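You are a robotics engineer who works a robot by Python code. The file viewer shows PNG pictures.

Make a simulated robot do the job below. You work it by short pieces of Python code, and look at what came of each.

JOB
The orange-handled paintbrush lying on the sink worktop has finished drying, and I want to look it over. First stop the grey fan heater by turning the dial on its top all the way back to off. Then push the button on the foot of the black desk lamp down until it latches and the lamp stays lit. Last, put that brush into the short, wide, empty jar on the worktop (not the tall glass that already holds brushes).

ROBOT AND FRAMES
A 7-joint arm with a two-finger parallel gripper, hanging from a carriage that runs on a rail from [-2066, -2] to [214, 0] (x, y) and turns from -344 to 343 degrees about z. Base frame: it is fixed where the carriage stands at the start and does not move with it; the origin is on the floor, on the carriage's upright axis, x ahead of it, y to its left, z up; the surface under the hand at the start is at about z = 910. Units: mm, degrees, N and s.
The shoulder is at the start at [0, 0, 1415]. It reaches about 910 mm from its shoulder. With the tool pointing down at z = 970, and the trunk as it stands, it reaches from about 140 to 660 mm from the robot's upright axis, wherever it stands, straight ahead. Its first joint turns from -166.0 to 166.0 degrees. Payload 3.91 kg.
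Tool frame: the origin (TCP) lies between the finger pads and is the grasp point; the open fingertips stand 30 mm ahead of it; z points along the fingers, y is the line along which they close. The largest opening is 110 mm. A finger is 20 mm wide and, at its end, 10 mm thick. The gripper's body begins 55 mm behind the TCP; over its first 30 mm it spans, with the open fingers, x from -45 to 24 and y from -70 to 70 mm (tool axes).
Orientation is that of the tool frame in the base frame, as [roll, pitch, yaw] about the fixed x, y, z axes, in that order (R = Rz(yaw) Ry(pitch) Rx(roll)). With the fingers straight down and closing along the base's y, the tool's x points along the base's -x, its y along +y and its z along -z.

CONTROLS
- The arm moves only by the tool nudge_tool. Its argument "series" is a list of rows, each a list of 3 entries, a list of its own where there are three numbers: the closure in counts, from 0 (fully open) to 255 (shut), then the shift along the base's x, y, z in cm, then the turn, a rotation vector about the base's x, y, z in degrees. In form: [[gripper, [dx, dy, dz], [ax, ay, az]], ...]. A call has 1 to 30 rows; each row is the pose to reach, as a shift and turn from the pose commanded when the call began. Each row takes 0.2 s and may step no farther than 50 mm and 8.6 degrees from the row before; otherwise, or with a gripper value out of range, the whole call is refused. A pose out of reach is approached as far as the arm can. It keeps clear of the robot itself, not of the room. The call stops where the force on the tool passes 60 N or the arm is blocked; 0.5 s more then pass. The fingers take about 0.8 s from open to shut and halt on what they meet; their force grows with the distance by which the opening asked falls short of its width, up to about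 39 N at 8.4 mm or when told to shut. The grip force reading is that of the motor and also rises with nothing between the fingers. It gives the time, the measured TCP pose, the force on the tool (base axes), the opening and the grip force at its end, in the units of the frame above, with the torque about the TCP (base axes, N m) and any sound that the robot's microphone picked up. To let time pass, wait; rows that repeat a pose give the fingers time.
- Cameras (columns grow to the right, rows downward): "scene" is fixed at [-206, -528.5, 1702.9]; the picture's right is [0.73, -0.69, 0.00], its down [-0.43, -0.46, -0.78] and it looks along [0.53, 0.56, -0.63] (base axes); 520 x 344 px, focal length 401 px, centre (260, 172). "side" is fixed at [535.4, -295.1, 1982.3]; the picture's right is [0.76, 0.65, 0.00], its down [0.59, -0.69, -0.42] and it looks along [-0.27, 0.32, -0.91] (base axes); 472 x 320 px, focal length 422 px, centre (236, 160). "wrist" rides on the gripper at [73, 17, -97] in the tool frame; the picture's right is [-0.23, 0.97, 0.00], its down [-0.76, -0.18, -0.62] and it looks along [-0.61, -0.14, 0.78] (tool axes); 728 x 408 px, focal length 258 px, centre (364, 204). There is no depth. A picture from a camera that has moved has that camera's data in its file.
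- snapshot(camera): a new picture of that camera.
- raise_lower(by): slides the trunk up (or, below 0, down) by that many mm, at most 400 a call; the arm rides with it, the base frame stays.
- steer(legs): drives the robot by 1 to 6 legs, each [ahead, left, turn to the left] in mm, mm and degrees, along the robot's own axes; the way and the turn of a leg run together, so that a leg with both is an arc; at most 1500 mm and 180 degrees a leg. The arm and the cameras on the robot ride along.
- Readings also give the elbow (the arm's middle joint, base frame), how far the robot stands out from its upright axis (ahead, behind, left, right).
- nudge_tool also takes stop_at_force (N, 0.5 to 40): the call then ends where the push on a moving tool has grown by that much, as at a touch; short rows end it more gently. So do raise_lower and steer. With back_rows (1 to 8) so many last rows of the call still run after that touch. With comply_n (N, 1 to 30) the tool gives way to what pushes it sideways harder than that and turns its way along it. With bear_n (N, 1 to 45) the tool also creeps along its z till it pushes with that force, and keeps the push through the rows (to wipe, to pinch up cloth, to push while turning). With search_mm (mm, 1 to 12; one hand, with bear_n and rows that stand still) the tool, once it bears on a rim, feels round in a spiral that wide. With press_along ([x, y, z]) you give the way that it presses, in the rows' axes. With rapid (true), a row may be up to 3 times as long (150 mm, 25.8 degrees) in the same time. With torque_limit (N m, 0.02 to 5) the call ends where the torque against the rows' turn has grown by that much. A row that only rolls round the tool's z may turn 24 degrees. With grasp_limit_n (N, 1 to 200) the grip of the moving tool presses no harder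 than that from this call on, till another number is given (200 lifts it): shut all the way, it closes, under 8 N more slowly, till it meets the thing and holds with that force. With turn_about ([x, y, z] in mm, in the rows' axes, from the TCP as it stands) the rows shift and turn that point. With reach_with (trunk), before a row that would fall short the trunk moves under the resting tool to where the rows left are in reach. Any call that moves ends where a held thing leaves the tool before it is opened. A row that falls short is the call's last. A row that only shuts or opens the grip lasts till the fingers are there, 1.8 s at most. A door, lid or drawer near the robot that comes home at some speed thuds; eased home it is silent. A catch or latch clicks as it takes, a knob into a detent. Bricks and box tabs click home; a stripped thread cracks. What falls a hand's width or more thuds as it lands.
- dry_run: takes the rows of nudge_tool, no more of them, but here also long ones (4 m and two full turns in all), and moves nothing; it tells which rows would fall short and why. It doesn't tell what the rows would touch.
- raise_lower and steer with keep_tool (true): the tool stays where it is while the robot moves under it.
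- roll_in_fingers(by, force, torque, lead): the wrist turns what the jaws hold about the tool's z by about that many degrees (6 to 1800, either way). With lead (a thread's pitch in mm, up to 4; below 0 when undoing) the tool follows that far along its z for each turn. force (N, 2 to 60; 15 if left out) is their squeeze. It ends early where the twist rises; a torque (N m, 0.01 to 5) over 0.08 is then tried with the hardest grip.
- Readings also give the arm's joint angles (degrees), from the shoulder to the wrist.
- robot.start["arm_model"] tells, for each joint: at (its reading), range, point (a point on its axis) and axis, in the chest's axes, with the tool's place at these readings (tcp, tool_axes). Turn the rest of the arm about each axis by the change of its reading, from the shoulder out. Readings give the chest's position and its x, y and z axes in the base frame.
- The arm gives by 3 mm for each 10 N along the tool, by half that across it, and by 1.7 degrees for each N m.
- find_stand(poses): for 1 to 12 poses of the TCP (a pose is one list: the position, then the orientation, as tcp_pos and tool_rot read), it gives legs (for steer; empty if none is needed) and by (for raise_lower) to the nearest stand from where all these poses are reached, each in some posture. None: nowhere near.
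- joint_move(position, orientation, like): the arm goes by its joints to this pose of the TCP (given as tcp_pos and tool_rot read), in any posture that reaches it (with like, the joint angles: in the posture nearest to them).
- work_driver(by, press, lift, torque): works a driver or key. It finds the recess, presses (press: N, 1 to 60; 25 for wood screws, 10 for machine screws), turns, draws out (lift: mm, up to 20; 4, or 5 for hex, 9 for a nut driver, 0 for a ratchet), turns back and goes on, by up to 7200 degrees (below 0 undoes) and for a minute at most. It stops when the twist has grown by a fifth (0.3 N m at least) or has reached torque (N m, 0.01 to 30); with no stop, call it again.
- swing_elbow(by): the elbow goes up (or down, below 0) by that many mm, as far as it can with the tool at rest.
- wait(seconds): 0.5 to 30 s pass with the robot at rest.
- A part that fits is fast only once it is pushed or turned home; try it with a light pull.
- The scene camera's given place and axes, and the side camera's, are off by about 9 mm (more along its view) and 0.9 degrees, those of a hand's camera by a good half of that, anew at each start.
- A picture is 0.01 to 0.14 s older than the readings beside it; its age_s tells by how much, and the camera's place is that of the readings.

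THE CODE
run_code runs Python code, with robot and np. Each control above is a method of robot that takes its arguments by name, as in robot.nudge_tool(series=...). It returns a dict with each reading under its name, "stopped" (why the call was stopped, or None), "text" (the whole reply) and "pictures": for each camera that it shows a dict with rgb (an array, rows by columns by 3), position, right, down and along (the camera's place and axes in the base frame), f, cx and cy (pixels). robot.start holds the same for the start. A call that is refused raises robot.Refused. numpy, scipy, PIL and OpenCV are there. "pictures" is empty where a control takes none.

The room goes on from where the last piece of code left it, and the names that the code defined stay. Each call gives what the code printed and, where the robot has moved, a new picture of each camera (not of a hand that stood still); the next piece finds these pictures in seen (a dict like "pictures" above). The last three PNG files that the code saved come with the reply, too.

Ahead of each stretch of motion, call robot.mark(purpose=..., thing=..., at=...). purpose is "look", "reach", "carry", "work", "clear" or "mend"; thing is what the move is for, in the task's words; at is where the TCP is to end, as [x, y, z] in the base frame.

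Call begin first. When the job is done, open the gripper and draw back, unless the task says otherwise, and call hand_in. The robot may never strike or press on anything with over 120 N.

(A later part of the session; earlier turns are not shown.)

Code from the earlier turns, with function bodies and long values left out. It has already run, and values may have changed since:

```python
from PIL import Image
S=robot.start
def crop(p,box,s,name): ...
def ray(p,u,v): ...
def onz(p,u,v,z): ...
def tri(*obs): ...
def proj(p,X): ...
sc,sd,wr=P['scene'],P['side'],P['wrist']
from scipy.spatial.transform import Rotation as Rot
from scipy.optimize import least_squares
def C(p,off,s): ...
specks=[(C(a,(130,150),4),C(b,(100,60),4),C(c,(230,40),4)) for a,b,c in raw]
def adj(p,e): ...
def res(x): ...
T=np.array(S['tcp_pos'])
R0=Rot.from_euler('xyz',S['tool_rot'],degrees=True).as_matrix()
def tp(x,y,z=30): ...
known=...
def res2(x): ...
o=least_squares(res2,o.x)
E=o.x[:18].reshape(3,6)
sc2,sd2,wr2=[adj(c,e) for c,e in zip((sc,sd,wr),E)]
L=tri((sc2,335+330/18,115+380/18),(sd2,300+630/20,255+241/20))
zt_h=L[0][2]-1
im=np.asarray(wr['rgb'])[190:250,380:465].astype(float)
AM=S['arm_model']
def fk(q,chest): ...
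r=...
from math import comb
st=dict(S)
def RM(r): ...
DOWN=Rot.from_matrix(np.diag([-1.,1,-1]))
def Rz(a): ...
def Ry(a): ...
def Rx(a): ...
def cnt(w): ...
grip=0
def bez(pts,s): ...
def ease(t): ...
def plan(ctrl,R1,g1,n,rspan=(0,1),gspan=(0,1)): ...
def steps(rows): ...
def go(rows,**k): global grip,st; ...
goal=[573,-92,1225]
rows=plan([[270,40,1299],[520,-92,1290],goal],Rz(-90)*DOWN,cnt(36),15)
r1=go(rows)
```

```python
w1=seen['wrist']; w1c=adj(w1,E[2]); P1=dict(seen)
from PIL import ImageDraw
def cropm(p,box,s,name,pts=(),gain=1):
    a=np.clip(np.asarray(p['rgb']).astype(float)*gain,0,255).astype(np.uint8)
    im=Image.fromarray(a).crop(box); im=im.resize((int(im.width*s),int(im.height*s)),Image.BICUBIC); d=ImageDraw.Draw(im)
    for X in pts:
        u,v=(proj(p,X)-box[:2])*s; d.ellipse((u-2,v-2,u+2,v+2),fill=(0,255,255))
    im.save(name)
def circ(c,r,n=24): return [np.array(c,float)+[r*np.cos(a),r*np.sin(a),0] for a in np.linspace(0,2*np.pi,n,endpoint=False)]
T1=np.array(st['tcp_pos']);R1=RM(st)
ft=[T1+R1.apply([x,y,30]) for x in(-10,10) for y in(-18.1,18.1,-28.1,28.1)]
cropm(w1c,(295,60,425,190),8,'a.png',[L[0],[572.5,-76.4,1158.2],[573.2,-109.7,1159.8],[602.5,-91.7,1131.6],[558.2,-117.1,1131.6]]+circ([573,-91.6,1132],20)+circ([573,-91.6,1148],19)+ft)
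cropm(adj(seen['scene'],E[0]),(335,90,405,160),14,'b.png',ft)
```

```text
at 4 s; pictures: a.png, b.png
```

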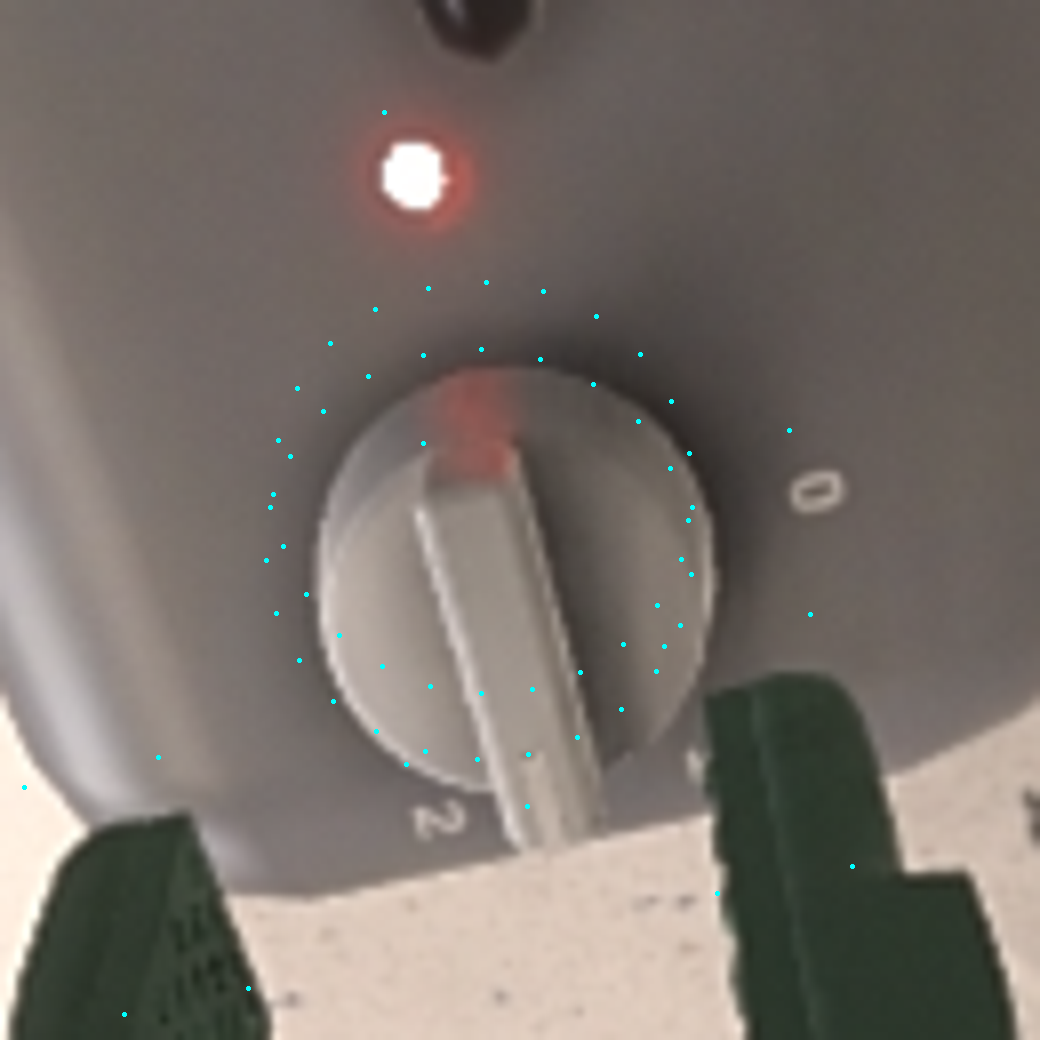

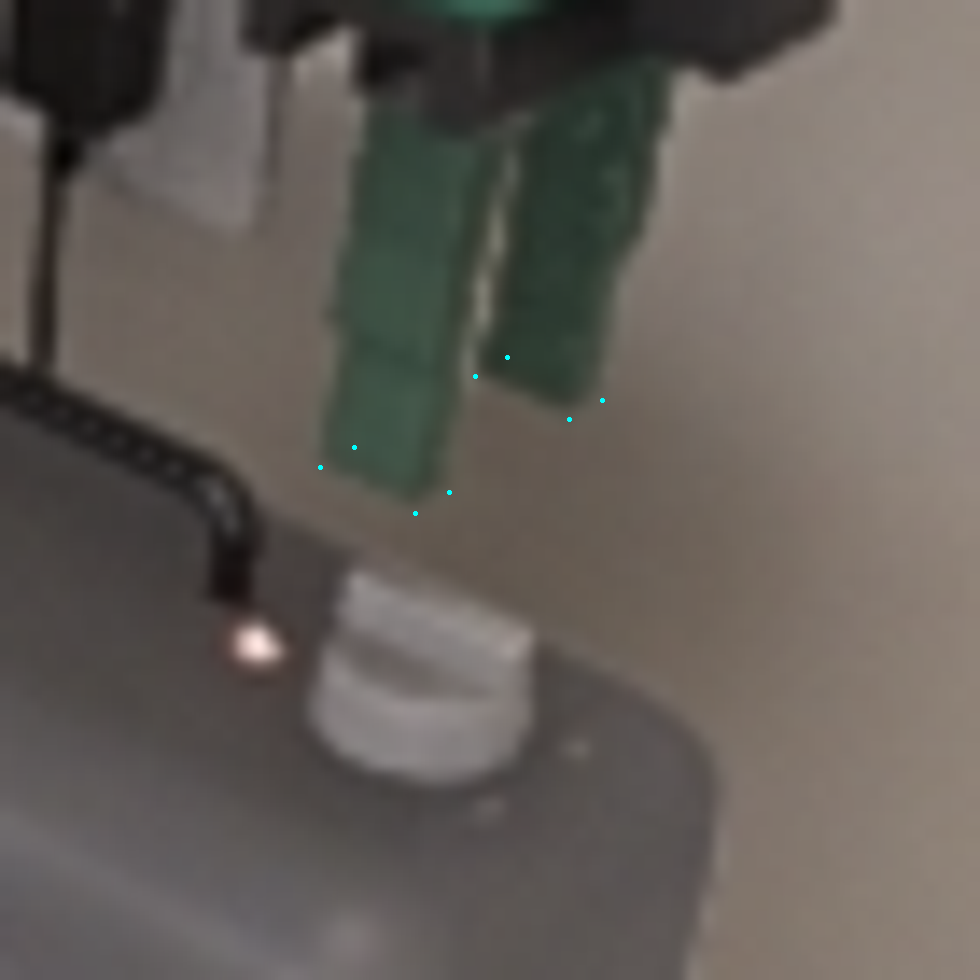

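```python
def rel(p,r):
    R=RM(r).inv();return R.apply(np.array(p['position'])-r['tcp_pos']).round(1),R.apply([p['right'],p['down'],p['along']]).round(4)
print(rel(wr,S));print(rel(w1,st));print(st['pictures'].keys())
if 'wrist' in st['pictures']: print(rel(st['pictures']['wrist'],st))
sn=robot.snapshot(camera='wrist');print(sn['text']);print(rel(sn['pictures']['wrist'],st))
print({a:b for a,b in w1.items() if a!='rgb'}); print(E)
```

```text
(array([ 74.3,  16.6, -97.7]), array([[-0.2273,  0.9738, -0.0013],
       [-0.7618, -0.1787, -0.6227],
       [-0.6066, -0.1405,  0.7824]]))
(array([ 70.4,  17.9, -98.6]), array([[-2.257e-01,  9.741e-01, -7.000e-04],
       [-7.625e-01, -1.772e-01, -6.222e-01],
       [-6.062e-01, -1.399e-01,  7.828e-01]]))
dict_keys([])
taken
(array([ 70.4,  17.9, -98.6]), array([[-2.257e-01,  9.741e-01, -7.000e-04],
       [-7.625e-01, -1.772e-01, -6.222e-01],
       [-6.062e-01, -1.399e-01,  7.828e-01]]))
{'position': array([ 589.9,  -21.3, 1323.1]), 'right': array([ 0.9745, -0.224 , -0.0031]), 'down': array([-0.1737, -0.7639,  0.6215]), 'along': array([-0.1416, -0.6051, -0.7834]), 'f': 257.9, 'cx': 364.0, 'cy': 204.0, 'age_s': 0.023}
[[ 1.56578191 -3.57788115 -7.47455918  0.62983968 -0.11808937 -0.57648351]
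 [ 3.70920772 -5.01444169 10.53545878 -0.4269728  -0.33967622  0.53014828]
 [ 5.73336139  0.50348599 -2.39590615  0.11248082  0.10164655  0.29163959]]
at 4 s; pictures: none, as the robot has not moved
```

```python
for r in (S,st):
    _,_,t,R=fk(r['joint angles'],np.array([0,0,1415.])); print(t.round(1),r['tcp_pos'],Rot.from_matrix(R).as_euler('xyz',degrees=True).round(2))
HB=np.array([[-0.2265,0.974,-0.001],[-0.7621,-0.178,-0.6225],[-0.6064,-0.1402,0.7826]]); HB=Rot.from_matrix(HB.T).as_matrix().T
def wcam(r,rgb=None,e=None,d=np.zeros(6)):
    R=Rot.from_rotvec(d[3:],degrees=True)*RM(r); a=R.apply(HB)
    p=dict(position=np.array(r['tcp_pos'])+d[:3]+R.apply([73,17,-97]),right=a[0],down=a[1],along=a[2],f=257.9,cx=364.,cy=204.,rgb=rgb)
    return adj(p,E[2] if e is None else e)
spk=np.c_[o.x[19:].reshape(-1,2),np.full(len(specks),o.x[18])]
w1c=wcam(r1,w1['rgb'])
for i,X in enumerate(spk): print(i,proj(w1c,X).round(1))
cropm(w1c,(20,0,300,260),4,'a.png',spk)
```

```text
[ 214.5  207.9 1298.2] [215.3, 207.3, 1298.9] [-1.7994e+02 -3.0000e-02  1.7997e+02]
[ 572.2  -92.2 1231.4] [571.8, -91.6, 1224.4] [-1.7983e+02 -5.0000e-02  9.0040e+01]
0 [-153.6 -287.9]
1 [ -63.3 -241.6]
2 [-315.7 -724.9]
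3 [  21.2 -346.3]
4 [283.2  48.5]
5 [219.4  52.2]
6 [170.   56.8]
7 [177.2  83.7]
8 [139.5  31.5]
9 [ -28.3 -109.4]
10 [73.3 59.3]
11 [231.4 177.8]
12 [204.1 188.3]
13 [184.2 168.6]
14 [-640.3 -742.1]
15 [ 160.9 -209.5]
16 [257.4  63.9]
at 4 s; pictures: a.png
```

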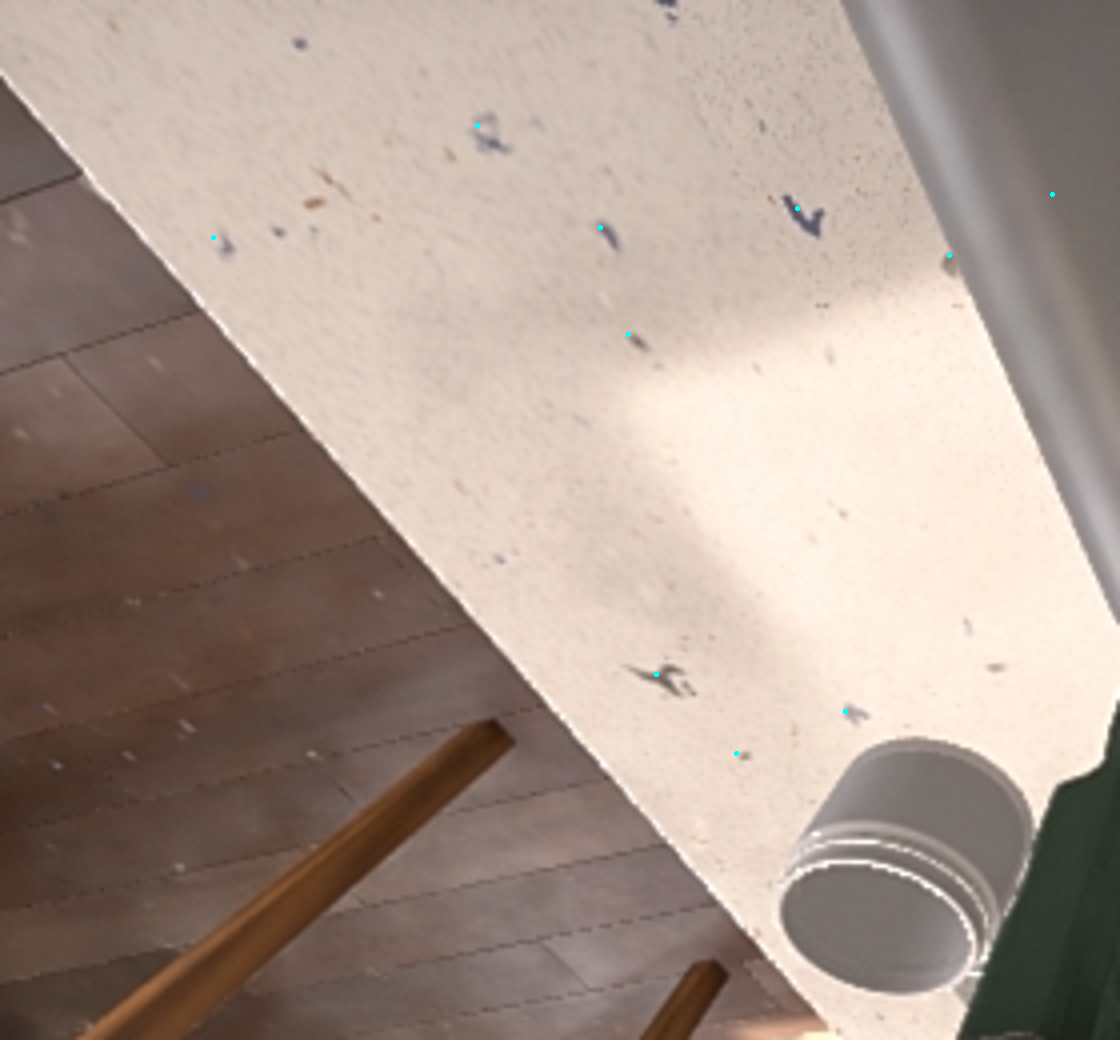

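```python
views={'w0':S,'w1':r1}
OB=[] # (view, point, uv, sigma)
PT={}; PLANE=set()
for i,(ob,X) in enumerate(zip(specks,spk)):
    PT[i]=X.copy();PLANE.add(i)
    for v,uv in zip(('sc','sd','w0'),ob):
        if uv is not None: OB.append((v,i,uv,.4))
for i,uv in {5:(807,220),6:(609,235),7:(638,342),8:(488,136),10:(225,246),11:(854,713),12:(744,755),13:(666,679)}.items(): OB.append(('w1',i,C(uv,(20,0),4),.5))
def addpt(n,X,**k):
    PT[n]=np.array(X,float)
    for v,uv in k.items(): OB.append((v,n,uv,.35 if v in('sc','sd') else .6))
cs=lambda *p:C(p,(335,115),18);cd=lambda *p:C(p,(300,255),20);cw=lambda *p:C(p,(295,60),8)
addpt('light',L[0],sc=cs(330,380),sd=cd(630,241),w1=cw(414,176))
addpt('m0',[602,-92,1132],sd=cd(668,730),w1=cw(818,491))
addpt('m2',[558,-117,1132],sc=cs(625,590),sd=cd(138,630),w1=cw(439,820))
addpt('m1',[588,-117,1132],sc=cs(742,512),sd=cd(388,835))
addpt('b+',[573,-76,1159],sc=cs(468,287),sd=cd(558,345),w1=cw(468,490))
addpt('b-',[573,-110,1159],sc=cs(672,372),sd=cd(355,632),w1=cw(558,848))
TOOL=[('w0','w0',[10,-55.1,30],(259.5,175),1.),('w0','w0',[-10,-55.1,30],(273.7,199.3),1.5),('w0','w0',[10,55.1,30],(450.7,132.2),1.),('w0','w0',[-10,55.1,30],(452,164.5),1.5),
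('w1','w1',[10,-18.1,30],cw(190,813),1.),('w1','w1',[10,18.1,30],cw(703,694),1.),('w1','w1',[-10,-18.1,30],cw(272,1025),1.5)]
for xy,uv in(((10,-55),(184.4,107.5)),((10,-65),(186.9,109.4)),((-10,-65),(194,106.4))): TOOL.append(('sc','w0',[*xy,30],uv,.8))
for xy,uv in(((10,-65),(253,63)),((-10,-65),(260,67.5)),((-10,-55),(262.8,64.5))): TOOL.append(('sd','w0',[*xy,30],uv,.8))
for xy,uv in(((10,18.1),(478,368)),((-10,18.1),(570,412)),((10,-28),(320,464)),((-10,-28),(417,508))): TOOL.append(('sc','w1',[*xy,30],C(uv,(335,90),14),.6))
def bundle():
    global E,CAM,ZT,DV
    vs=list(views);ns=list(PT)
    def un(x):
        E=x[:18].reshape(3,6);D=dict(zip(vs,x[19:19+6*len(vs)].reshape(-1,6)));X=dict(zip(ns,x[19+6*len(vs):].reshape(-1,3)))
        cam={'sc':adj(sc,E[0]),'sd':adj(sd,E[1])}
        for v in vs: cam[v]=wcam(views[v],None,E[2],D[v])
        return E,x[18],D,X,cam
    def f(x):
        E,zt,D,X,cam=un(x);r=[]
        for v,n,uv,s in OB: r+=list((proj(cam[v],X[n])-uv)/s)
        for v,pv,xt,uv,s in TOOL:
            W=np.array(views[pv]['tcp_pos'])+D[pv][:3]+(Rot.from_rotvec(D[pv][3:],degrees=True)*RM(views[pv])).apply(xt); r+=list((proj(cam[v],W)-uv)/s)
        for n in PLANE: r.append((X[n][2]-zt)/.1)
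        for e,k in zip(E,(1,1,.55)): r+=list(e[:3]/(np.array([5,5,9])*k))+list(e[3:]/(0.55*k))
        for v in vs: r+=list(D[v][:3]/.7)+list(D[v][3:]/.1)
        r.append((zt-910)/4); return np.array(r)
    s=least_squares(f,np.r_[E.ravel(),910,np.zeros(6*len(vs)),np.array([PT[n] for n in ns]).ravel()])
    E,ZT,DV,X,CAM=un(s.x);PT.update(X)
    print(E.round(2),'zt',ZT,'rms',np.sqrt((s.fun**2).mean()),'max',abs(s.fun).max());print({v:d.round(2) for v,d in DV.items()})
    print(s.fun[2*len(OB):2*len(OB)+2*len(TOOL)].round(1))
    for n in ns:
        if n not in PLANE: print(n,PT[n].round(1))
bundle()
w1c=dict(CAM['w1'],rgb=w1['rgb'])
c=(PT['b+']+PT['b-'])/2;print(c)
zt_h=PT['m0'][2]
cropm(w1c,(295,60,425,190),8,'a.png',circ([c[0],c[1],zt_h],19)+circ([c[0],c[1],c[2]-11],18)+[PT['b+'],PT['b-']])
cropm(dict(CAM['sc'],rgb=sc['rgb']),(335,115,395,160),18,'b.png',circ([c[0],c[1],zt_h],19)+circ([c[0],c[1],c[2]-11],18)+[PT['b+'],PT['b-']])
```

```text
[[ 1.33 -3.25 -8.06  0.6  -0.09 -0.57]
 [ 4.16 -2.58  9.38 -0.33 -0.4   0.6 ]
 [ 5.2  -0.05 -3.99  0.08 -0.01  0.37]] zt 910.3797419767146 rms 0.4259239567891477 max 1.8914801527360965
{'w0': array([ 0.01, -0.2 , -0.32,  0.02,  0.01,  0.  ]), 'w1': array([-0.05,  0.11,  0.26, -0.  ,  0.01, -0.04])}
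[ 0.2 -0.8  0.7  0.7  0.   0.1 -0.2  0.1  0.6 -0.5 -0.9  0.6  0.9  0.7
 -0.2  0.1 -0.1 -0.2  0.4 -0.2 -0.4 -1.2  0.3 -0.4  0.7 -0.5 -0.6  0.4
 -0.3  0.3 -0.2 -0.2 -0.4 -0.1]
light [ 573.1  -58.  1132.4]
m0 [ 602.7  -93.4 1132.8]
m2 [ 558.6 -118.9 1133.3]
m1 [ 587.9 -118.5 1132.6]
b+ [ 573.3  -77.  1157. ]
b- [ 573.3 -110.9 1158.8]
[ 573.3185059   -93.94530629 1157.88438852]
at 4 s; pictures: a.png, b.png
```

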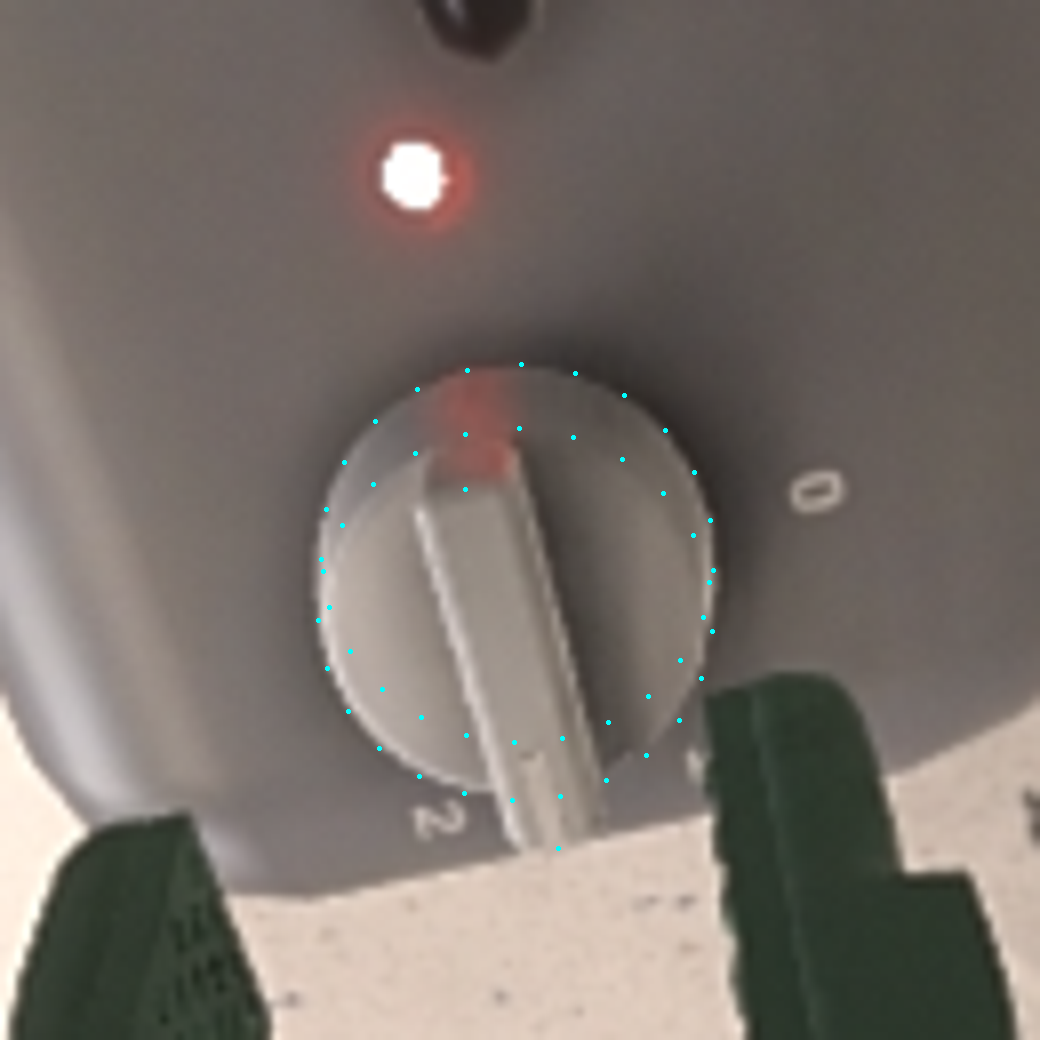

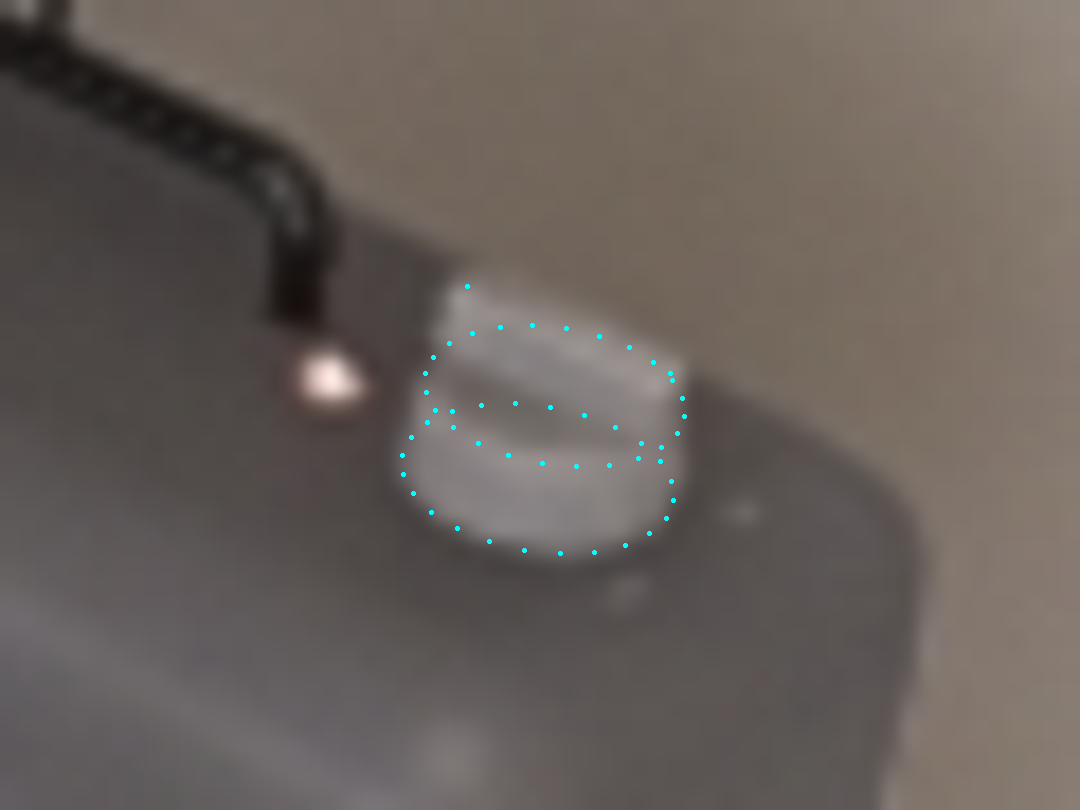

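```python
goal=[573.2,-93.6,1179.8]
robot.mark(purpose='reach',thing='dial on top of the grey fan heater',at=goal)
rows=plan([[573.2,-93.6,1205],goal],Rz(-90)*DOWN,grip,5)
go(rows,stop_at_force=5)
if not st['stopped']:
    go([[255,[0,0,0],[0,0,0]]],grasp_limit_n=30)
```

```text
clock: 6.0
tcp_pos: [573.6, -93.3, 1180.1]
tool_rot: [179.9, 0.2, 90.1]
force: [-0.1, -0.6, 0.1]
ft_torque: [-0.03, 0.03, 0.01]
width: 36.2
grasp_force: 0.1
joint angles: [-30.4, 89.5, 92.9, 80.6, -90.0, -86.9, 39.7]
elbow: [326.0, 144.2, 1405.3]
joints allow a turn about the tool's z of: [130.0, -210.0]
trunk travel left (down, up): [-491.0, 89.0]
robot x, y, heading: [0.6, 2.3, -0.1]
stands out: [631.0, 97.0, 220.0, 148.0]
chest position: [0.6, -0.6, 1409.3]
chest axes: [[1.0, 0.0, 0.0], [0.0, 1.0, 0.0], [0.0, 0.0, 1.0]]
clock: 7.2
tcp_pos: [573.2, -94.4, 1181.5]
tool_rot: [-180.0, 0.2, 90.1]
force: [-1.2, -0.4, 0.9]
mean force: [-0.36, 0.26, 0.21]
ft_torque: [-0.02, 0.03, 0.0]
width: 8.6
grasp_force: 27.9
joint angles: [-30.4, 89.4, 92.8, 80.8, -90.0, -86.9, 39.6]
elbow: [326.2, 149.1, 1403.5]
joints allow a turn about the tool's z of: [130.0, -210.0]
trunk travel left (down, up): [-491.0, 89.0]
robot x, y, heading: [0.6, 2.3, -0.1]
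stands out: [630.0, 97.0, 220.0, 148.0]
chest position: [0.6, -0.6, 1409.3]
chest axes: [[1.0, 0.0, 0.0], [0.0, 1.0, 0.0], [0.0, 0.0, 1.0]]
at 7 s; pictures: scene, wrist, side
```

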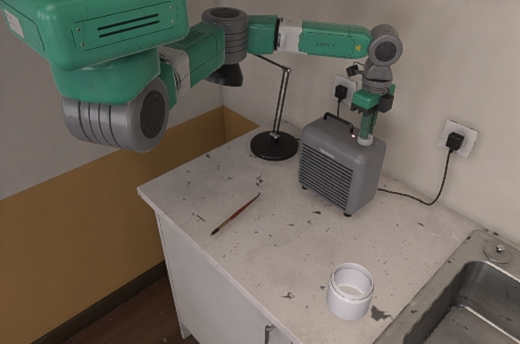

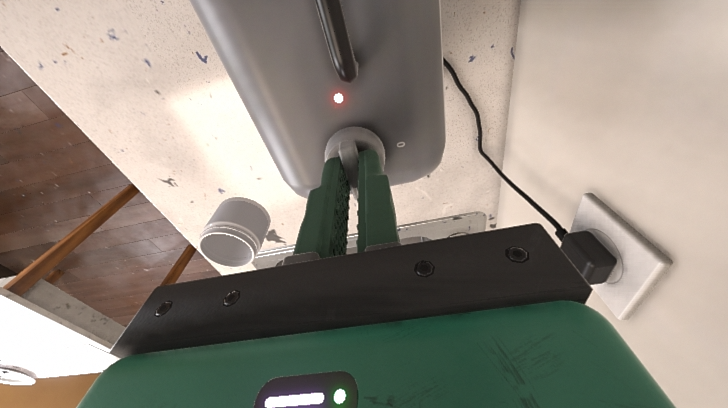

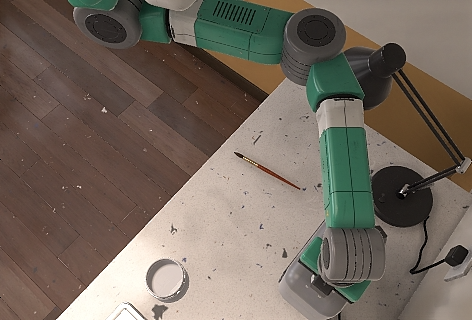

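```python
robot.mark(purpose='work',thing='dial on top of the grey fan heater',at=[573.2,-93.6,1180])
angs=[4,11,19,27,35,43,51,59,67,74,80,84,87,89,91,93,95,97]
go([[255,[0,0,0],[0,0,a]] for a in angs],torque_limit=0.25)
```

```text
clock: 10.9
tcp_pos: [572.7, -94.8, 1181.5]
tool_rot: [179.9, 0.3, -179.7]
force: [0.9, -0.9, 0.1]
ft_torque: [-0.02, 0.03, 0.01]
width: 8.6
grasp_force: 28.3
joint angles: [-30.5, 87.8, 90.9, 81.1, -87.8, -88.5, -50.9]
elbow: [326.6, 149.5, 1394.6]
joints allow a turn about the tool's z of: [220.0, -120.0]
trunk travel left (down, up): [-492.0, 88.0]
robot x, y, heading: [0.6, 2.3, -0.1]
stands out: [627.0, 97.0, 219.0, 151.0]
chest position: [0.8, 0.1, 1409.4]
chest axes: [[1.0, 0.0002, 0.0], [-0.0002, 1.0, -0.0001], [0.0, 0.0001, 1.0]]
stopped in row 17: the torque grew by the amount asked; the commanded pose is now the measured one
at 11 s; pictures: scene, wrist, side
```

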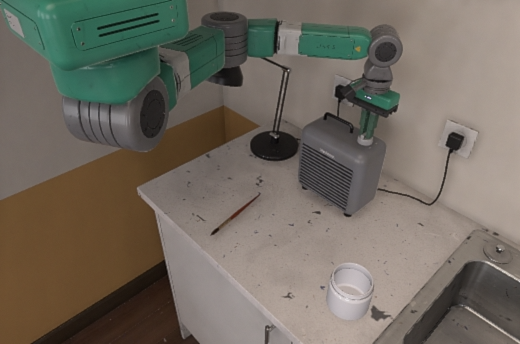

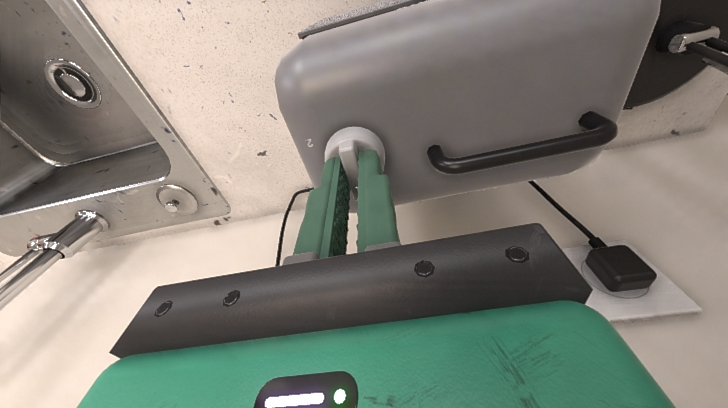

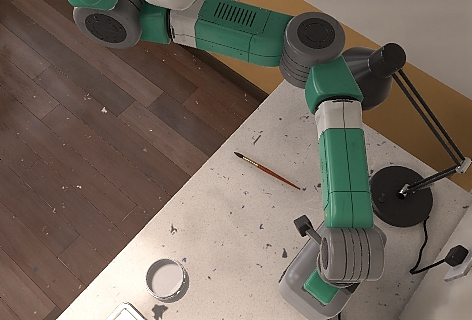

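```python
r2=st;P2=dict(seen)
from scipy.spatial import cKDTree
from scipy.interpolate import CubicSpline,PchipInterpolator
sc2,sd2,wr2=CAM['sc'],CAM['sd'],CAM['w0']
BTN=tri((sd2,260+611/5,140+297/5),(wr2,380+267/12,190+406/12));print('button',BTN)
# obstacle point clouds
def seg(a,b,r,n=30):
    a,b=np.array(a,float),np.array(b,float);d=(b-a)/np.linalg.norm(b-a);u=np.cross(d,[.3,.9,.1]);u/=np.linalg.norm(u);v=np.cross(d,u)
    r=np.broadcast_to(r,2)
    return np.array([a+(b-a)*t+(r[0]+(r[1]-r[0])*t)*(u*np.cos(k)+v*np.sin(k)) for t in np.linspace(0,1,n) for k in np.linspace(0,6.283,36)])
rim=np.array([390,269,1235.]);top=np.array([430,269,1351.]);ax=(top-rim)/np.linalg.norm(top-rim)
shade=np.r_[seg(rim,rim+ax*14,68,3),seg(rim+ax*14,rim+ax*75,(68,28),10),seg(rim+ax*75,top,28,8)]
larm=np.r_[seg([612,269,930],[612,269,965],18,5),seg([612,269,959],[658,269,1184],20),seg([658,269,1184],[440,269,1320],20)]
g=np.array(np.meshgrid(np.linspace(508,636,20),np.linspace(-138,75,30),np.linspace(910,1133,30))).reshape(3,-1).T
heat=np.r_[g,seg([582,-48,1158],[582,52,1158],6,12)]
jar=seg([302,-283,910],[302,-283,993],47,10)
OBS={'shade':cKDTree(shade),'larm':cKDTree(larm),'heater':cKDTree(heat),'jar':cKDTree(jar)}
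def boxp(x,y,z):
    return np.array(np.meshgrid(*[np.linspace(a,b,max(2,int((b-a)/10)+1)) for a,b in(x,y,z)])).reshape(3,-1).T
HAND=np.r_[boxp((-45,26),(-60,60),(-125,-55)),boxp((-75,-45),(-25,25),(-125,-70))]
def body(q,ch,w=0):
    p,a,t,R=fk(q,ch);B={}
    f0=p[4]+a[4]*((p[3]-p[4])@a[4]);u1=p[2]+a[2]*((p[3]-p[2])@a[2])
    B['upper']=(np.linspace(p[1],u1,15),55);B['elbow']=(p[3][None],75);B['fore']=(np.linspace(f0+a[4]*40,p[5],20),48);B['wrist']=(p[5][None],62)
    B['flange']=(np.array([t+R@[0,0,-z] for z in(130,160)]),45)
    B['cam']=(np.array([t+R@x for x in np.linspace([78,18,-103],[45,10,-150],4)]),24)
    B['hand']=(t+HAND@R.T,0);B['fing']=(t+boxp((-10,10),(-w/2-14,w/2+14),(-55,30))@R.T,0)
    return B
def clear(q,ch,w=0):
    B=body(q,ch,w);out={}
    for on,tr in OBS.items(): out[on]=min((int(tr.query(x)[0].min()-r),bn) for bn,(x,r) in B.items())
    out['top']=min((int(x[:,2].min()-r-910),bn) for bn,(x,r) in B.items())
    return out
def ik(q,ch,pos,R):
    q=np.array(q,float)
    for _ in range(30):
        p,a,t,Rm=fk(q,ch);e=np.r_[(pos-t)/300,(R*Rot.from_matrix(Rm).inv()).as_rotvec()]
        if np.linalg.norm(e)<1e-4:break
        J=np.r_[np.cross(a,t-p).T/300,a.T];dq=np.linalg.pinv(J)@e
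        q+=np.degrees(dq)*min(1,0.05/abs(dq).max())
    return q
def sim(rows,every=2,s=None):
    s=s or st
    q=s['joint angles'];ch=np.array(s['chest position']);p0=np.array(s['tcp_pos'])
    for i,r in enumerate(rows):
        pos=p0+np.array(r[1])*10;q=ik(q,ch,pos,Rot.from_rotvec(r[2],degrees=True)*RM(s))
        if i%every==every-1 or i==len(rows)-1: print(i,pos.round(0),q.round(0),fk(q,ch)[0][3].round(0),clear(q,ch,110*(1-r[0]/255)))
    return q
def spline(way,n,rw=5.):
    # way: list of (pos,Rot,grip); evenly timed by combined length, eased at both ends
    p0=np.array(st['tcp_pos'],float)
    Y=np.array([np.r_[0,0,0,0,0,0,grip]]+[np.r_[np.array(p)-p0,(R*RM(st).inv()).as_rotvec(degrees=True),g] for p,R,g in way])
    m=lambda Y:np.r_[0,np.cumsum(np.maximum(np.linalg.norm(np.diff(Y[:,:3],axis=0),axis=1),rw*np.linalg.norm(np.diff(Y[:,3:6],axis=0),axis=1)))]
    s=m(Y);f=PchipInterpolator(s,Y);ss=np.linspace(0,s[-1],600);l=m(f(ss))
    out=f(np.interp([ease(i/n)*l[-1] for i in range(1,n+1)],l,ss))
    return [[int(round(y[6])),(y[:3]/10).round(3).tolist(),y[3:6].round(3).tolist()] for y in out]
def TR(tilt,yaw): return Rz(yaw)*Ry(-tilt)*DOWN
Rb=TR(45,25);edge=np.array([10,0,30.])
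pre=BTN[0]+[-18,-8,30]-Rb.apply(edge);print(pre)
way=[([570,-94,1205],TR(0,0),cnt(30)),([500,-85,1215],TR(12,3),cnt(25)),([440,-30,1150],TR(30,10),230),([425,60,1050],TR(43,18),255),([470,160,1000],Rb,255),(pre,Rb,255)]
rows=spline(way,22);print(steps(rows));sim(rows,1);print(robot.dry_run(series=rows)['text'])
cropm(dict(sc2,rgb=sc['rgb']),(180,20,420,230),4,'a.png',np.r_[shade[::3],larm[::9]])
cropm(dict(sd2,rgb=sd['rgb']),(300,20,472,250),4,'b.png',np.r_[shade[::3],larm[::9]])
```

```text
button (array([583.4, 223.1, 933.2]), [0.2, 0.2])
[552.58287236 209.12327523 991.48427125]
(np.float64(33.2), np.float64(5.5))
0 [ 572.  -95. 1194.] [-31.  89.  90.  82. -89. -90. -51.] [ 326.  149. 1402.] {'shade': (63, 'elbow'), 'larm': (97, 'elbow'), 'heater': (24, 'fing'), 'jar': (312, 'fing'), 'top': (253, 'fing')}
1 [ 566.  -93. 1207.] [-32.  90.  89.  84. -89. -90. -52.] [ 323.  155. 1409.] {'shade': (63, 'elbow'), 'larm': (99, 'elbow'), 'heater': (21, 'fing'), 'jar': (313, 'fing'), 'top': (267, 'fing')}
2 [ 547.  -92. 1212.] [-35.  90.  89.  91. -88. -89. -57.] [ 313.  174. 1412.] {'shade': (59, 'elbow'), 'larm': (97, 'fore'), 'heater': (31, 'fing'), 'jar': (305, 'fing'), 'top': (271, 'fing')}
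3 [ 525.  -89. 1214.] [-39.  91.  89. 100. -84. -87. -63.] [ 301.  194. 1414.] {'shade': (59, 'elbow'), 'larm': (98, 'fore'), 'heater': (47, 'fing'), 'jar': (295, 'fing'), 'top': (272, 'fing')}
4 [ 501.  -85. 1215.] [-43.  91.  90. 109. -80. -86. -70.] [ 287.  214. 1417.] {'shade': (62, 'fore'), 'larm': (103, 'fore'), 'heater': (51, 'fing'), 'jar': (286, 'fing'), 'top': (273, 'fing')}
5 [ 479.  -75. 1207.] [-47.  91.  92. 118. -74. -84. -77.] [ 272.  233. 1415.] {'shade': (64, 'fore'), 'larm': (109, 'fore'), 'heater': (48, 'fing'), 'jar': (277, 'fing'), 'top': (265, 'fing')}
6 [ 461.  -61. 1189.] [-50.  90.  95. 125. -65. -83. -83.] [ 256.  251. 1406.] {'shade': (68, 'fore'), 'larm': (113, 'fore'), 'heater': (40, 'fing'), 'jar': (267, 'fing'), 'top': (247, 'fing')}
7 [ 447.  -44. 1167.] [-54.  89. 100. 130. -56. -82. -88.] [ 240.  266. 1394.] {'shade': (73, 'fore'), 'larm': (116, 'fore'), 'heater': (37, 'fing'), 'jar': (262, 'fing'), 'top': (226, 'fing')}
8 [ 438.  -25. 1144.] [-57.  87. 105. 133. -46. -81. -93.] [ 223.  279. 1380.] {'shade': (64, 'fore'), 'larm': (122, 'fore'), 'heater': (42, 'fing'), 'jar': (248, 'hand'), 'top': (202, 'fing')}
9 [ 433.   -4. 1118.] [-60.  85. 111. 134. -36. -81. -96.] [ 207.  289. 1364.] {'shade': (56, 'fore'), 'larm': (130, 'fore'), 'heater': (46, 'fing'), 'jar': (238, 'hand'), 'top': (178, 'fing')}
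10 [ 429.   16. 1093.] [-63.  83. 117. 134. -26. -80. -99.] [ 190.  297. 1348.] {'shade': (54, 'fore'), 'larm': (142, 'fore'), 'heater': (49, 'fing'), 'jar': (234, 'hand'), 'top': (153, 'fing')}
11 [ 426.   39. 1068.] [ -66.   81.  122.  133.  -18.  -78. -101.] [ 173.  304. 1334.] {'shade': (58, 'fore'), 'larm': (155, 'fore'), 'heater': (51, 'fing'), 'jar': (237, 'hand'), 'top': (129, 'fing')}
12 [ 425.   64. 1047.] [ -69.   80.  125.  131.  -13.  -76. -102.] [ 156.  311. 1326.] {'shade': (62, 'fore'), 'larm': (166, 'fore'), 'heater': (52, 'fing'), 'jar': (247, 'hand'), 'top': (108, 'fing')}
13 [ 431.   91. 1031.] [ -71.   79.  127.  127.  -11.  -73. -103.] [ 144.  316. 1321.] {'shade': (63, 'fore'), 'larm': (171, 'fore'), 'heater': (47, 'fing'), 'jar': (261, 'hand'), 'top': (91, 'fing')}
14 [ 442.  116. 1017.] [ -72.   79.  128.  123.  -10.  -70. -103.] [ 137.  318. 1318.] {'shade': (59, 'fore'), 'larm': (168, 'fore'), 'heater': (49, 'hand'), 'jar': (279, 'hand'), 'top': (78, 'fing')}
15 [ 455.  140. 1006.] [ -72.   79.  128.  119.  -10.  -67. -103.] [ 134.  319. 1317.] {'shade': (51, 'fore'), 'larm': (155, 'fing'), 'heater': (35, 'hand'), 'jar': (292, 'wrist'), 'top': (68, 'fing')}
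16 [ 471.  161. 1000.] [ -72.   79.  127.  115.  -11.  -63. -103.] [ 135.  319. 1318.] {'shade': (41, 'fore'), 'larm': (129, 'fing'), 'heater': (34, 'hand'), 'jar': (308, 'wrist'), 'top': (61, 'fing')}
17 [490. 178. 996.] [ -71.   79.  126.  110.  -12.  -59. -102.] [ 141.  317. 1321.] {'shade': (28, 'fore'), 'larm': (104, 'fing'), 'heater': (41, 'hand'), 'jar': (324, 'wrist'), 'top': (57, 'fing')}
18 [509. 190. 994.] [ -70.   79.  125.  106.  -14.  -56. -100.] [ 149.  314. 1323.] {'shade': (16, 'fore'), 'larm': (81, 'fing'), 'heater': (43, 'hand'), 'jar': (337, 'wrist'), 'top': (55, 'fing')}
19 [526. 199. 992.] [-68.  79. 125. 102. -16. -54. -99.] [ 159.  309. 1324.] {'shade': (5, 'fore'), 'larm': (62, 'fing'), 'heater': (44, 'hand'), 'jar': (347, 'wrist'), 'top': (53, 'fing')}
20 [541. 205. 992.] [-67.  80. 124.  99. -17. -52. -98.] [ 167.  305. 1324.] {'shade': (-3, 'fore'), 'larm': (46, 'fing'), 'heater': (43, 'hand'), 'jar': (356, 'wrist'), 'top': (53, 'fing')}
21 [553. 209. 991.] [-65.  80. 124.  96. -18. -51. -98.] [ 174.  301. 1325.] {'shade': (-10, 'fore'), 'larm': (35, 'fing'), 'heater': (42, 'hand'), 'jar': (363, 'wrist'), 'top': (53, 'fing')}
every row is in reach
at 11 s; pictures: scene, wrist, side, a.png, b.png
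```

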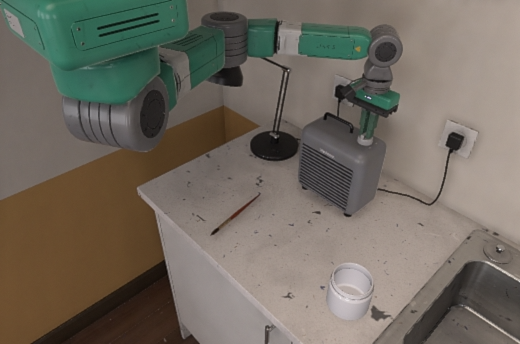

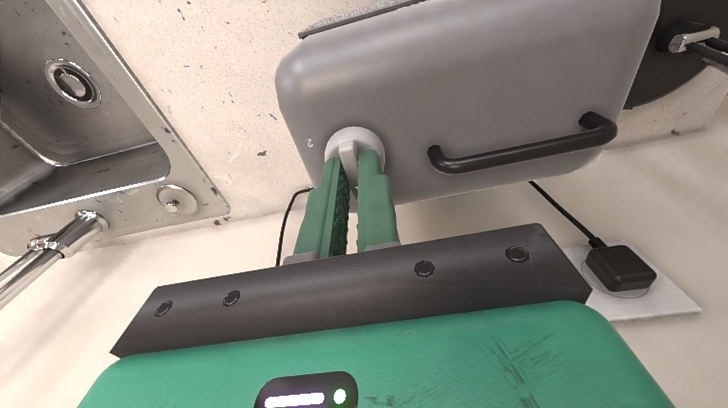

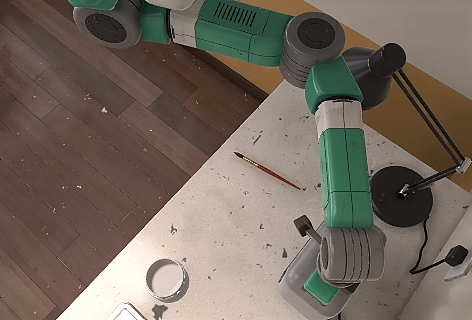

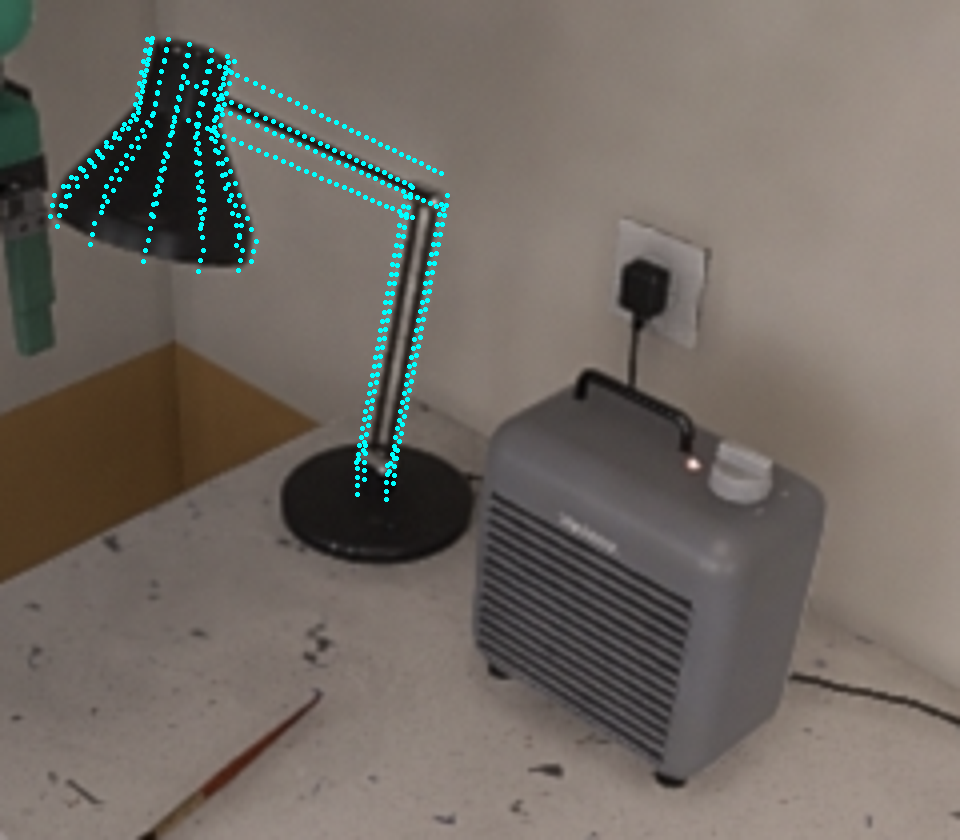

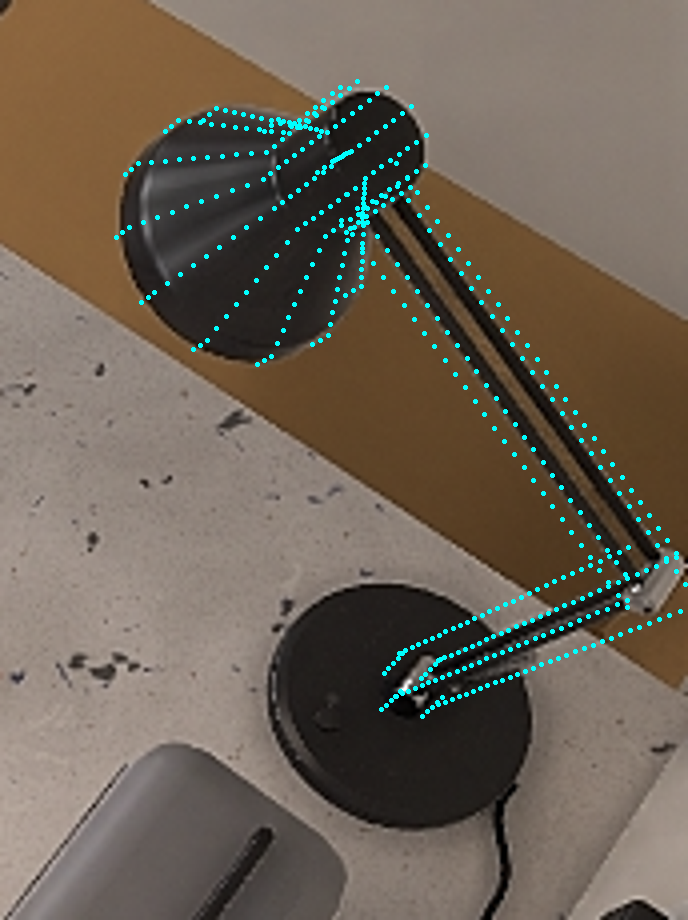

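```python
import copy
def fake(q,ch):
    p,a,t,R=fk(q,ch);return {'joint angles':q,'chest position':ch,'tcp_pos':t,'tool_rot':Rot.from_matrix(R).as_euler('xyz',degrees=True)}
real=st
Rb=TR(38,25);pre=BTN[0]+[-8,-4,25]-Rb.apply(edge);print(pre)
wayA=[([571,-94,1205],TR(0,0),cnt(30)),([505,-72,1222],TR(14,6),cnt(28)),([430,45,1205],TR(38,20),255)]
rowsA=spline(wayA,12);print(steps(rowsA));q=sim(rowsA,2)
ch=np.array(st['chest position'])
for d in(50,100,150,190): print(d,clear(q,ch-[0,0,d]))
ch=ch-[0,0,190];st=fake(q,ch)
rows=spline([([470,165,1005],Rb,255),(pre,Rb,255)],9);print(steps(rows));q=sim(rows,2)
st=fake(q,ch)
rows=spline([([500,190,1020],TR(30,20),255),([300,102,1010],TR(8,8),200),([283,99,940],TR(8,8),200)],14);print(steps(rows));q=sim(rows,2)
st=fake(q,ch)
rows=spline([([285,90,1020],TR(5,8),255),([260,-150,1130],TR(-30,10),255),([210,-295,1130],TR(-50,12),255),([275,-285,1035],TR(-40,12),255)],18);print(steps(rows));q=sim(rows,2)
st=real
```

```text
[565.80243914 214.62458387 987.99693736]
(np.float64(26.0), np.float64(5.5))
1 [ 568.  -93. 1208.] [-31.  90.  89.  83. -89. -91. -52.] [ 324.  153. 1409.] {'shade': (64, 'elbow'), 'larm': (99, 'elbow'), 'heater': (22, 'fing'), 'jar': (316, 'fing'), 'top': (268, 'fing')}
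3 [ 529.  -82. 1220.] [-40.  91.  89. 100. -84. -87. -64.] [ 298.  198. 1418.] {'shade': (61, 'elbow'), 'larm': (100, 'fore'), 'heater': (47, 'fing'), 'jar': (305, 'fing'), 'top': (278, 'fing')}
5 [ 489.  -61. 1222.] [-48.  92.  90. 117. -74. -85. -78.] [ 267.  238. 1423.] {'shade': (70, 'fore'), 'larm': (115, 'fore'), 'heater': (59, 'fing'), 'jar': (300, 'fing'), 'top': (280, 'fing')}
7 [ 457.  -21. 1219.] [-56.  93.  93. 129. -63. -85. -88.] [ 229.  275. 1425.] {'shade': (92, 'fore'), 'larm': (137, 'fore'), 'heater': (67, 'fing'), 'jar': (313, 'fing'), 'top': (277, 'fing')}
9 [ 438.   19. 1212.] [-63.  93.  97. 137. -53. -85. -94.] [ 194.  301. 1422.] {'shade': (111, 'fore'), 'larm': (154, 'fore'), 'heater': (71, 'fing'), 'jar': (322, 'hand'), 'top': (271, 'fing')}
11 [ 430.   45. 1205.] [-67.  92.  99. 139. -46. -85. -97.] [ 171.  314. 1418.] {'shade': (104, 'hand'), 'larm': (155, 'hand'), 'heater': (72, 'fing'), 'jar': (327, 'hand'), 'top': (265, 'fing')}
50 {'shade': (76, 'fore'), 'larm': (148, 'fore'), 'heater': (48, 'fing'), 'jar': (293, 'hand'), 'top': (215, 'fing')}
100 {'shade': (53, 'fore'), 'larm': (145, 'fore'), 'heater': (48, 'fing'), 'jar': (263, 'hand'), 'top': (165, 'fing')}
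150 {'shade': (44, 'fore'), 'larm': (153, 'fore'), 'heater': (48, 'fing'), 'jar': (240, 'hand'), 'top': (115, 'fing')}
190 {'shade': (55, 'fore'), 'larm': (167, 'fore'), 'heater': (48, 'fing'), 'jar': (223, 'hand'), 'top': (75, 'fing')}
(np.float64(34.5), np.float64(1.4))
1 [ 434.   84. 1013.] [-73.  93. 100. 138. -46. -81. -93.] [ 140.  329. 1231.] {'shade': (63, 'fore'), 'larm': (174, 'fore'), 'heater': (44, 'fing'), 'jar': (257, 'hand'), 'top': (73, 'fing')}
3 [ 456.  143. 1008.] [-78.  93. 101. 132. -47. -75. -87.] [ 109.  340. 1233.] {'shade': (53, 'fore'), 'larm': (154, 'fing'), 'heater': (29, 'hand'), 'jar': (311, 'wrist'), 'top': (68, 'fing')}
5 [502. 191. 999.] [-77.  93. 101. 120. -49. -68. -79.] [ 114.  339. 1228.] {'shade': (30, 'fore'), 'larm': (89, 'fing'), 'heater': (47, 'hand'), 'jar': (355, 'wrist'), 'top': (59, 'fing')}
7 [551. 211. 991.] [-73.  91. 101. 109. -51. -64. -74.] [ 143.  328. 1221.] {'shade': (20, 'fore'), 'larm': (36, 'fing'), 'heater': (45, 'hand'), 'jar': (375, 'upper'), 'top': (50, 'fing')}
8 [566. 215. 988.] [-71.  91. 101. 105. -51. -63. -73.] [ 153.  324. 1219.] {'shade': (18, 'fore'), 'larm': (22, 'fing'), 'heater': (42, 'wrist'), 'jar': (375, 'upper'), 'top': (48, 'fing')}
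(np.float64(34.3), np.float64(4.3))
1 [ 539.  205. 1006.] [-74.  94. 100. 110. -57. -64. -70.] [ 137.  330. 1236.] {'shade': (1, 'fore'), 'larm': (52, 'fing'), 'heater': (47, 'hand'), 'jar': (375, 'upper'), 'top': (65, 'fing')}
3 [ 492.  187. 1020.] [-78.  97.  97. 118. -66. -67. -66.] [ 111.  338. 1255.] {'shade': (-8, 'fore'), 'larm': (87, 'wrist'), 'heater': (50, 'hand'), 'jar': (375, 'upper'), 'top': (78, 'fing')}
5 [ 433.  161. 1019.] [-82.  98.  96. 126. -73. -69. -64.] [  86.  344. 1268.] {'shade': (9, 'fore'), 'larm': (106, 'wrist'), 'heater': (50, 'hand'), 'jar': (347, 'hand'), 'top': (77, 'fing')}
7 [ 371.  132. 1017.] [-85. 100.  95. 134. -80. -72. -63.] [  66.  347. 1278.] {'shade': (38, 'wrist'), 'larm': (135, 'wrist'), 'heater': (88, 'hand'), 'jar': (311, 'hand'), 'top': (75, 'fing')}
9 [ 312.  106. 1012.] [-88. 101.  95. 142. -85. -74. -63.] [  49.  349. 1283.] {'shade': (74, 'wrist'), 'larm': (172, 'wrist'), 'heater': (130, 'hand'), 'jar': (286, 'hand'), 'top': (71, 'fing')}
11 [287.  99. 973.] [-89.  98. 102. 146. -77. -73. -66.] [  43.  353. 1262.] {'shade': (103, 'fore'), 'larm': (208, 'wrist'), 'heater': (154, 'hand'), 'jar': (275, 'hand'), 'top': (32, 'fing')}
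13 [283.  99. 940.] [-88.  95. 109. 145. -70. -72. -68.] [  46.  354. 1240.] {'shade': (119, 'fore'), 'larm': (228, 'wrist'), 'heater': (157, 'hand'), 'jar': (273, 'hand'), 'top': (-1, 'fing')}
(np.float64(45.1), np.float64(6.2))
1 [284.  97. 981.] [-89.  99. 101. 146. -79. -74. -66.] [  45.  352. 1267.] {'shade': (101, 'fore'), 'larm': (205, 'wrist'), 'heater': (155, 'hand'), 'jar': (274, 'hand'), 'top': (39, 'fing')}
3 [ 285.   80. 1040.] [-87. 104.  90. 144. -96. -78. -66.] [  59.  343. 1303.] {'shade': (87, 'fore'), 'larm': (183, 'wrist'), 'heater': (149, 'hand'), 'jar': (273, 'hand'), 'top': (99, 'fing')}
5 [ 280.   18. 1085.] [ -75.  108.   83.  140. -113.  -83.  -73.] [ 126.  316. 1331.] {'shade': (84, 'fore'), 'larm': (168, 'fore'), 'heater': (143, 'hand'), 'jar': (244, 'hand'), 'top': (144, 'fing')}
7 [ 272.  -63. 1116.] [ -59.  110.   82.  133. -128.  -85.  -81.] [ 204.  266. 1345.] {'shade': (68, 'fore'), 'larm': (137, 'fore'), 'heater': (142, 'hand'), 'jar': (185, 'fing'), 'top': (174, 'fing')}
9 [ 260. -151. 1130.] [ -43.  109.   85.  124. -138.  -84.  -88.] [ 273.  200. 1336.] {'shade': (25, 'elbow'), 'larm': (95, 'elbow'), 'heater': (136, 'hand'), 'jar': (131, 'fing'), 'top': (189, 'fing')}
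11 [ 234. -235. 1130.] [ -29.  105.   89.  118. -145.  -80.  -93.] [ 320.  134. 1309.] {'shade': (25, 'elbow'), 'larm': (89, 'elbow'), 'heater': (154, 'hand'), 'jar': (114, 'fing'), 'top': (190, 'fing')}
13 [ 217. -295. 1119.] [ -20.  100.   92.  112. -148.  -76.  -95.] [ 343.   82. 1281.] {'shade': (45, 'upper'), 'larm': (117, 'upper'), 'heater': (141, 'fore'), 'jar': (113, 'fing'), 'top': (181, 'fing')}
15 [ 251. -291. 1067.] [ -19.   99.   97.  109. -141.  -76.  -91.] [ 346.   79. 1268.] {'shade': (45, 'upper'), 'larm': (120, 'upper'), 'heater': (108, 'fore'), 'jar': (49, 'fing'), 'top': (128, 'fing')}
17 [ 275. -285. 1035.] [ -18.   98.  101.  106. -136.  -75.  -88.] [ 347.   77. 1263.] {'shade': (47, 'upper'), 'larm': (122, 'upper'), 'heater': (89, 'fore'), 'jar': (13, 'fing'), 'top': (95, 'fing')}
at 11 s; pictures: none, as the robot has not moved
```

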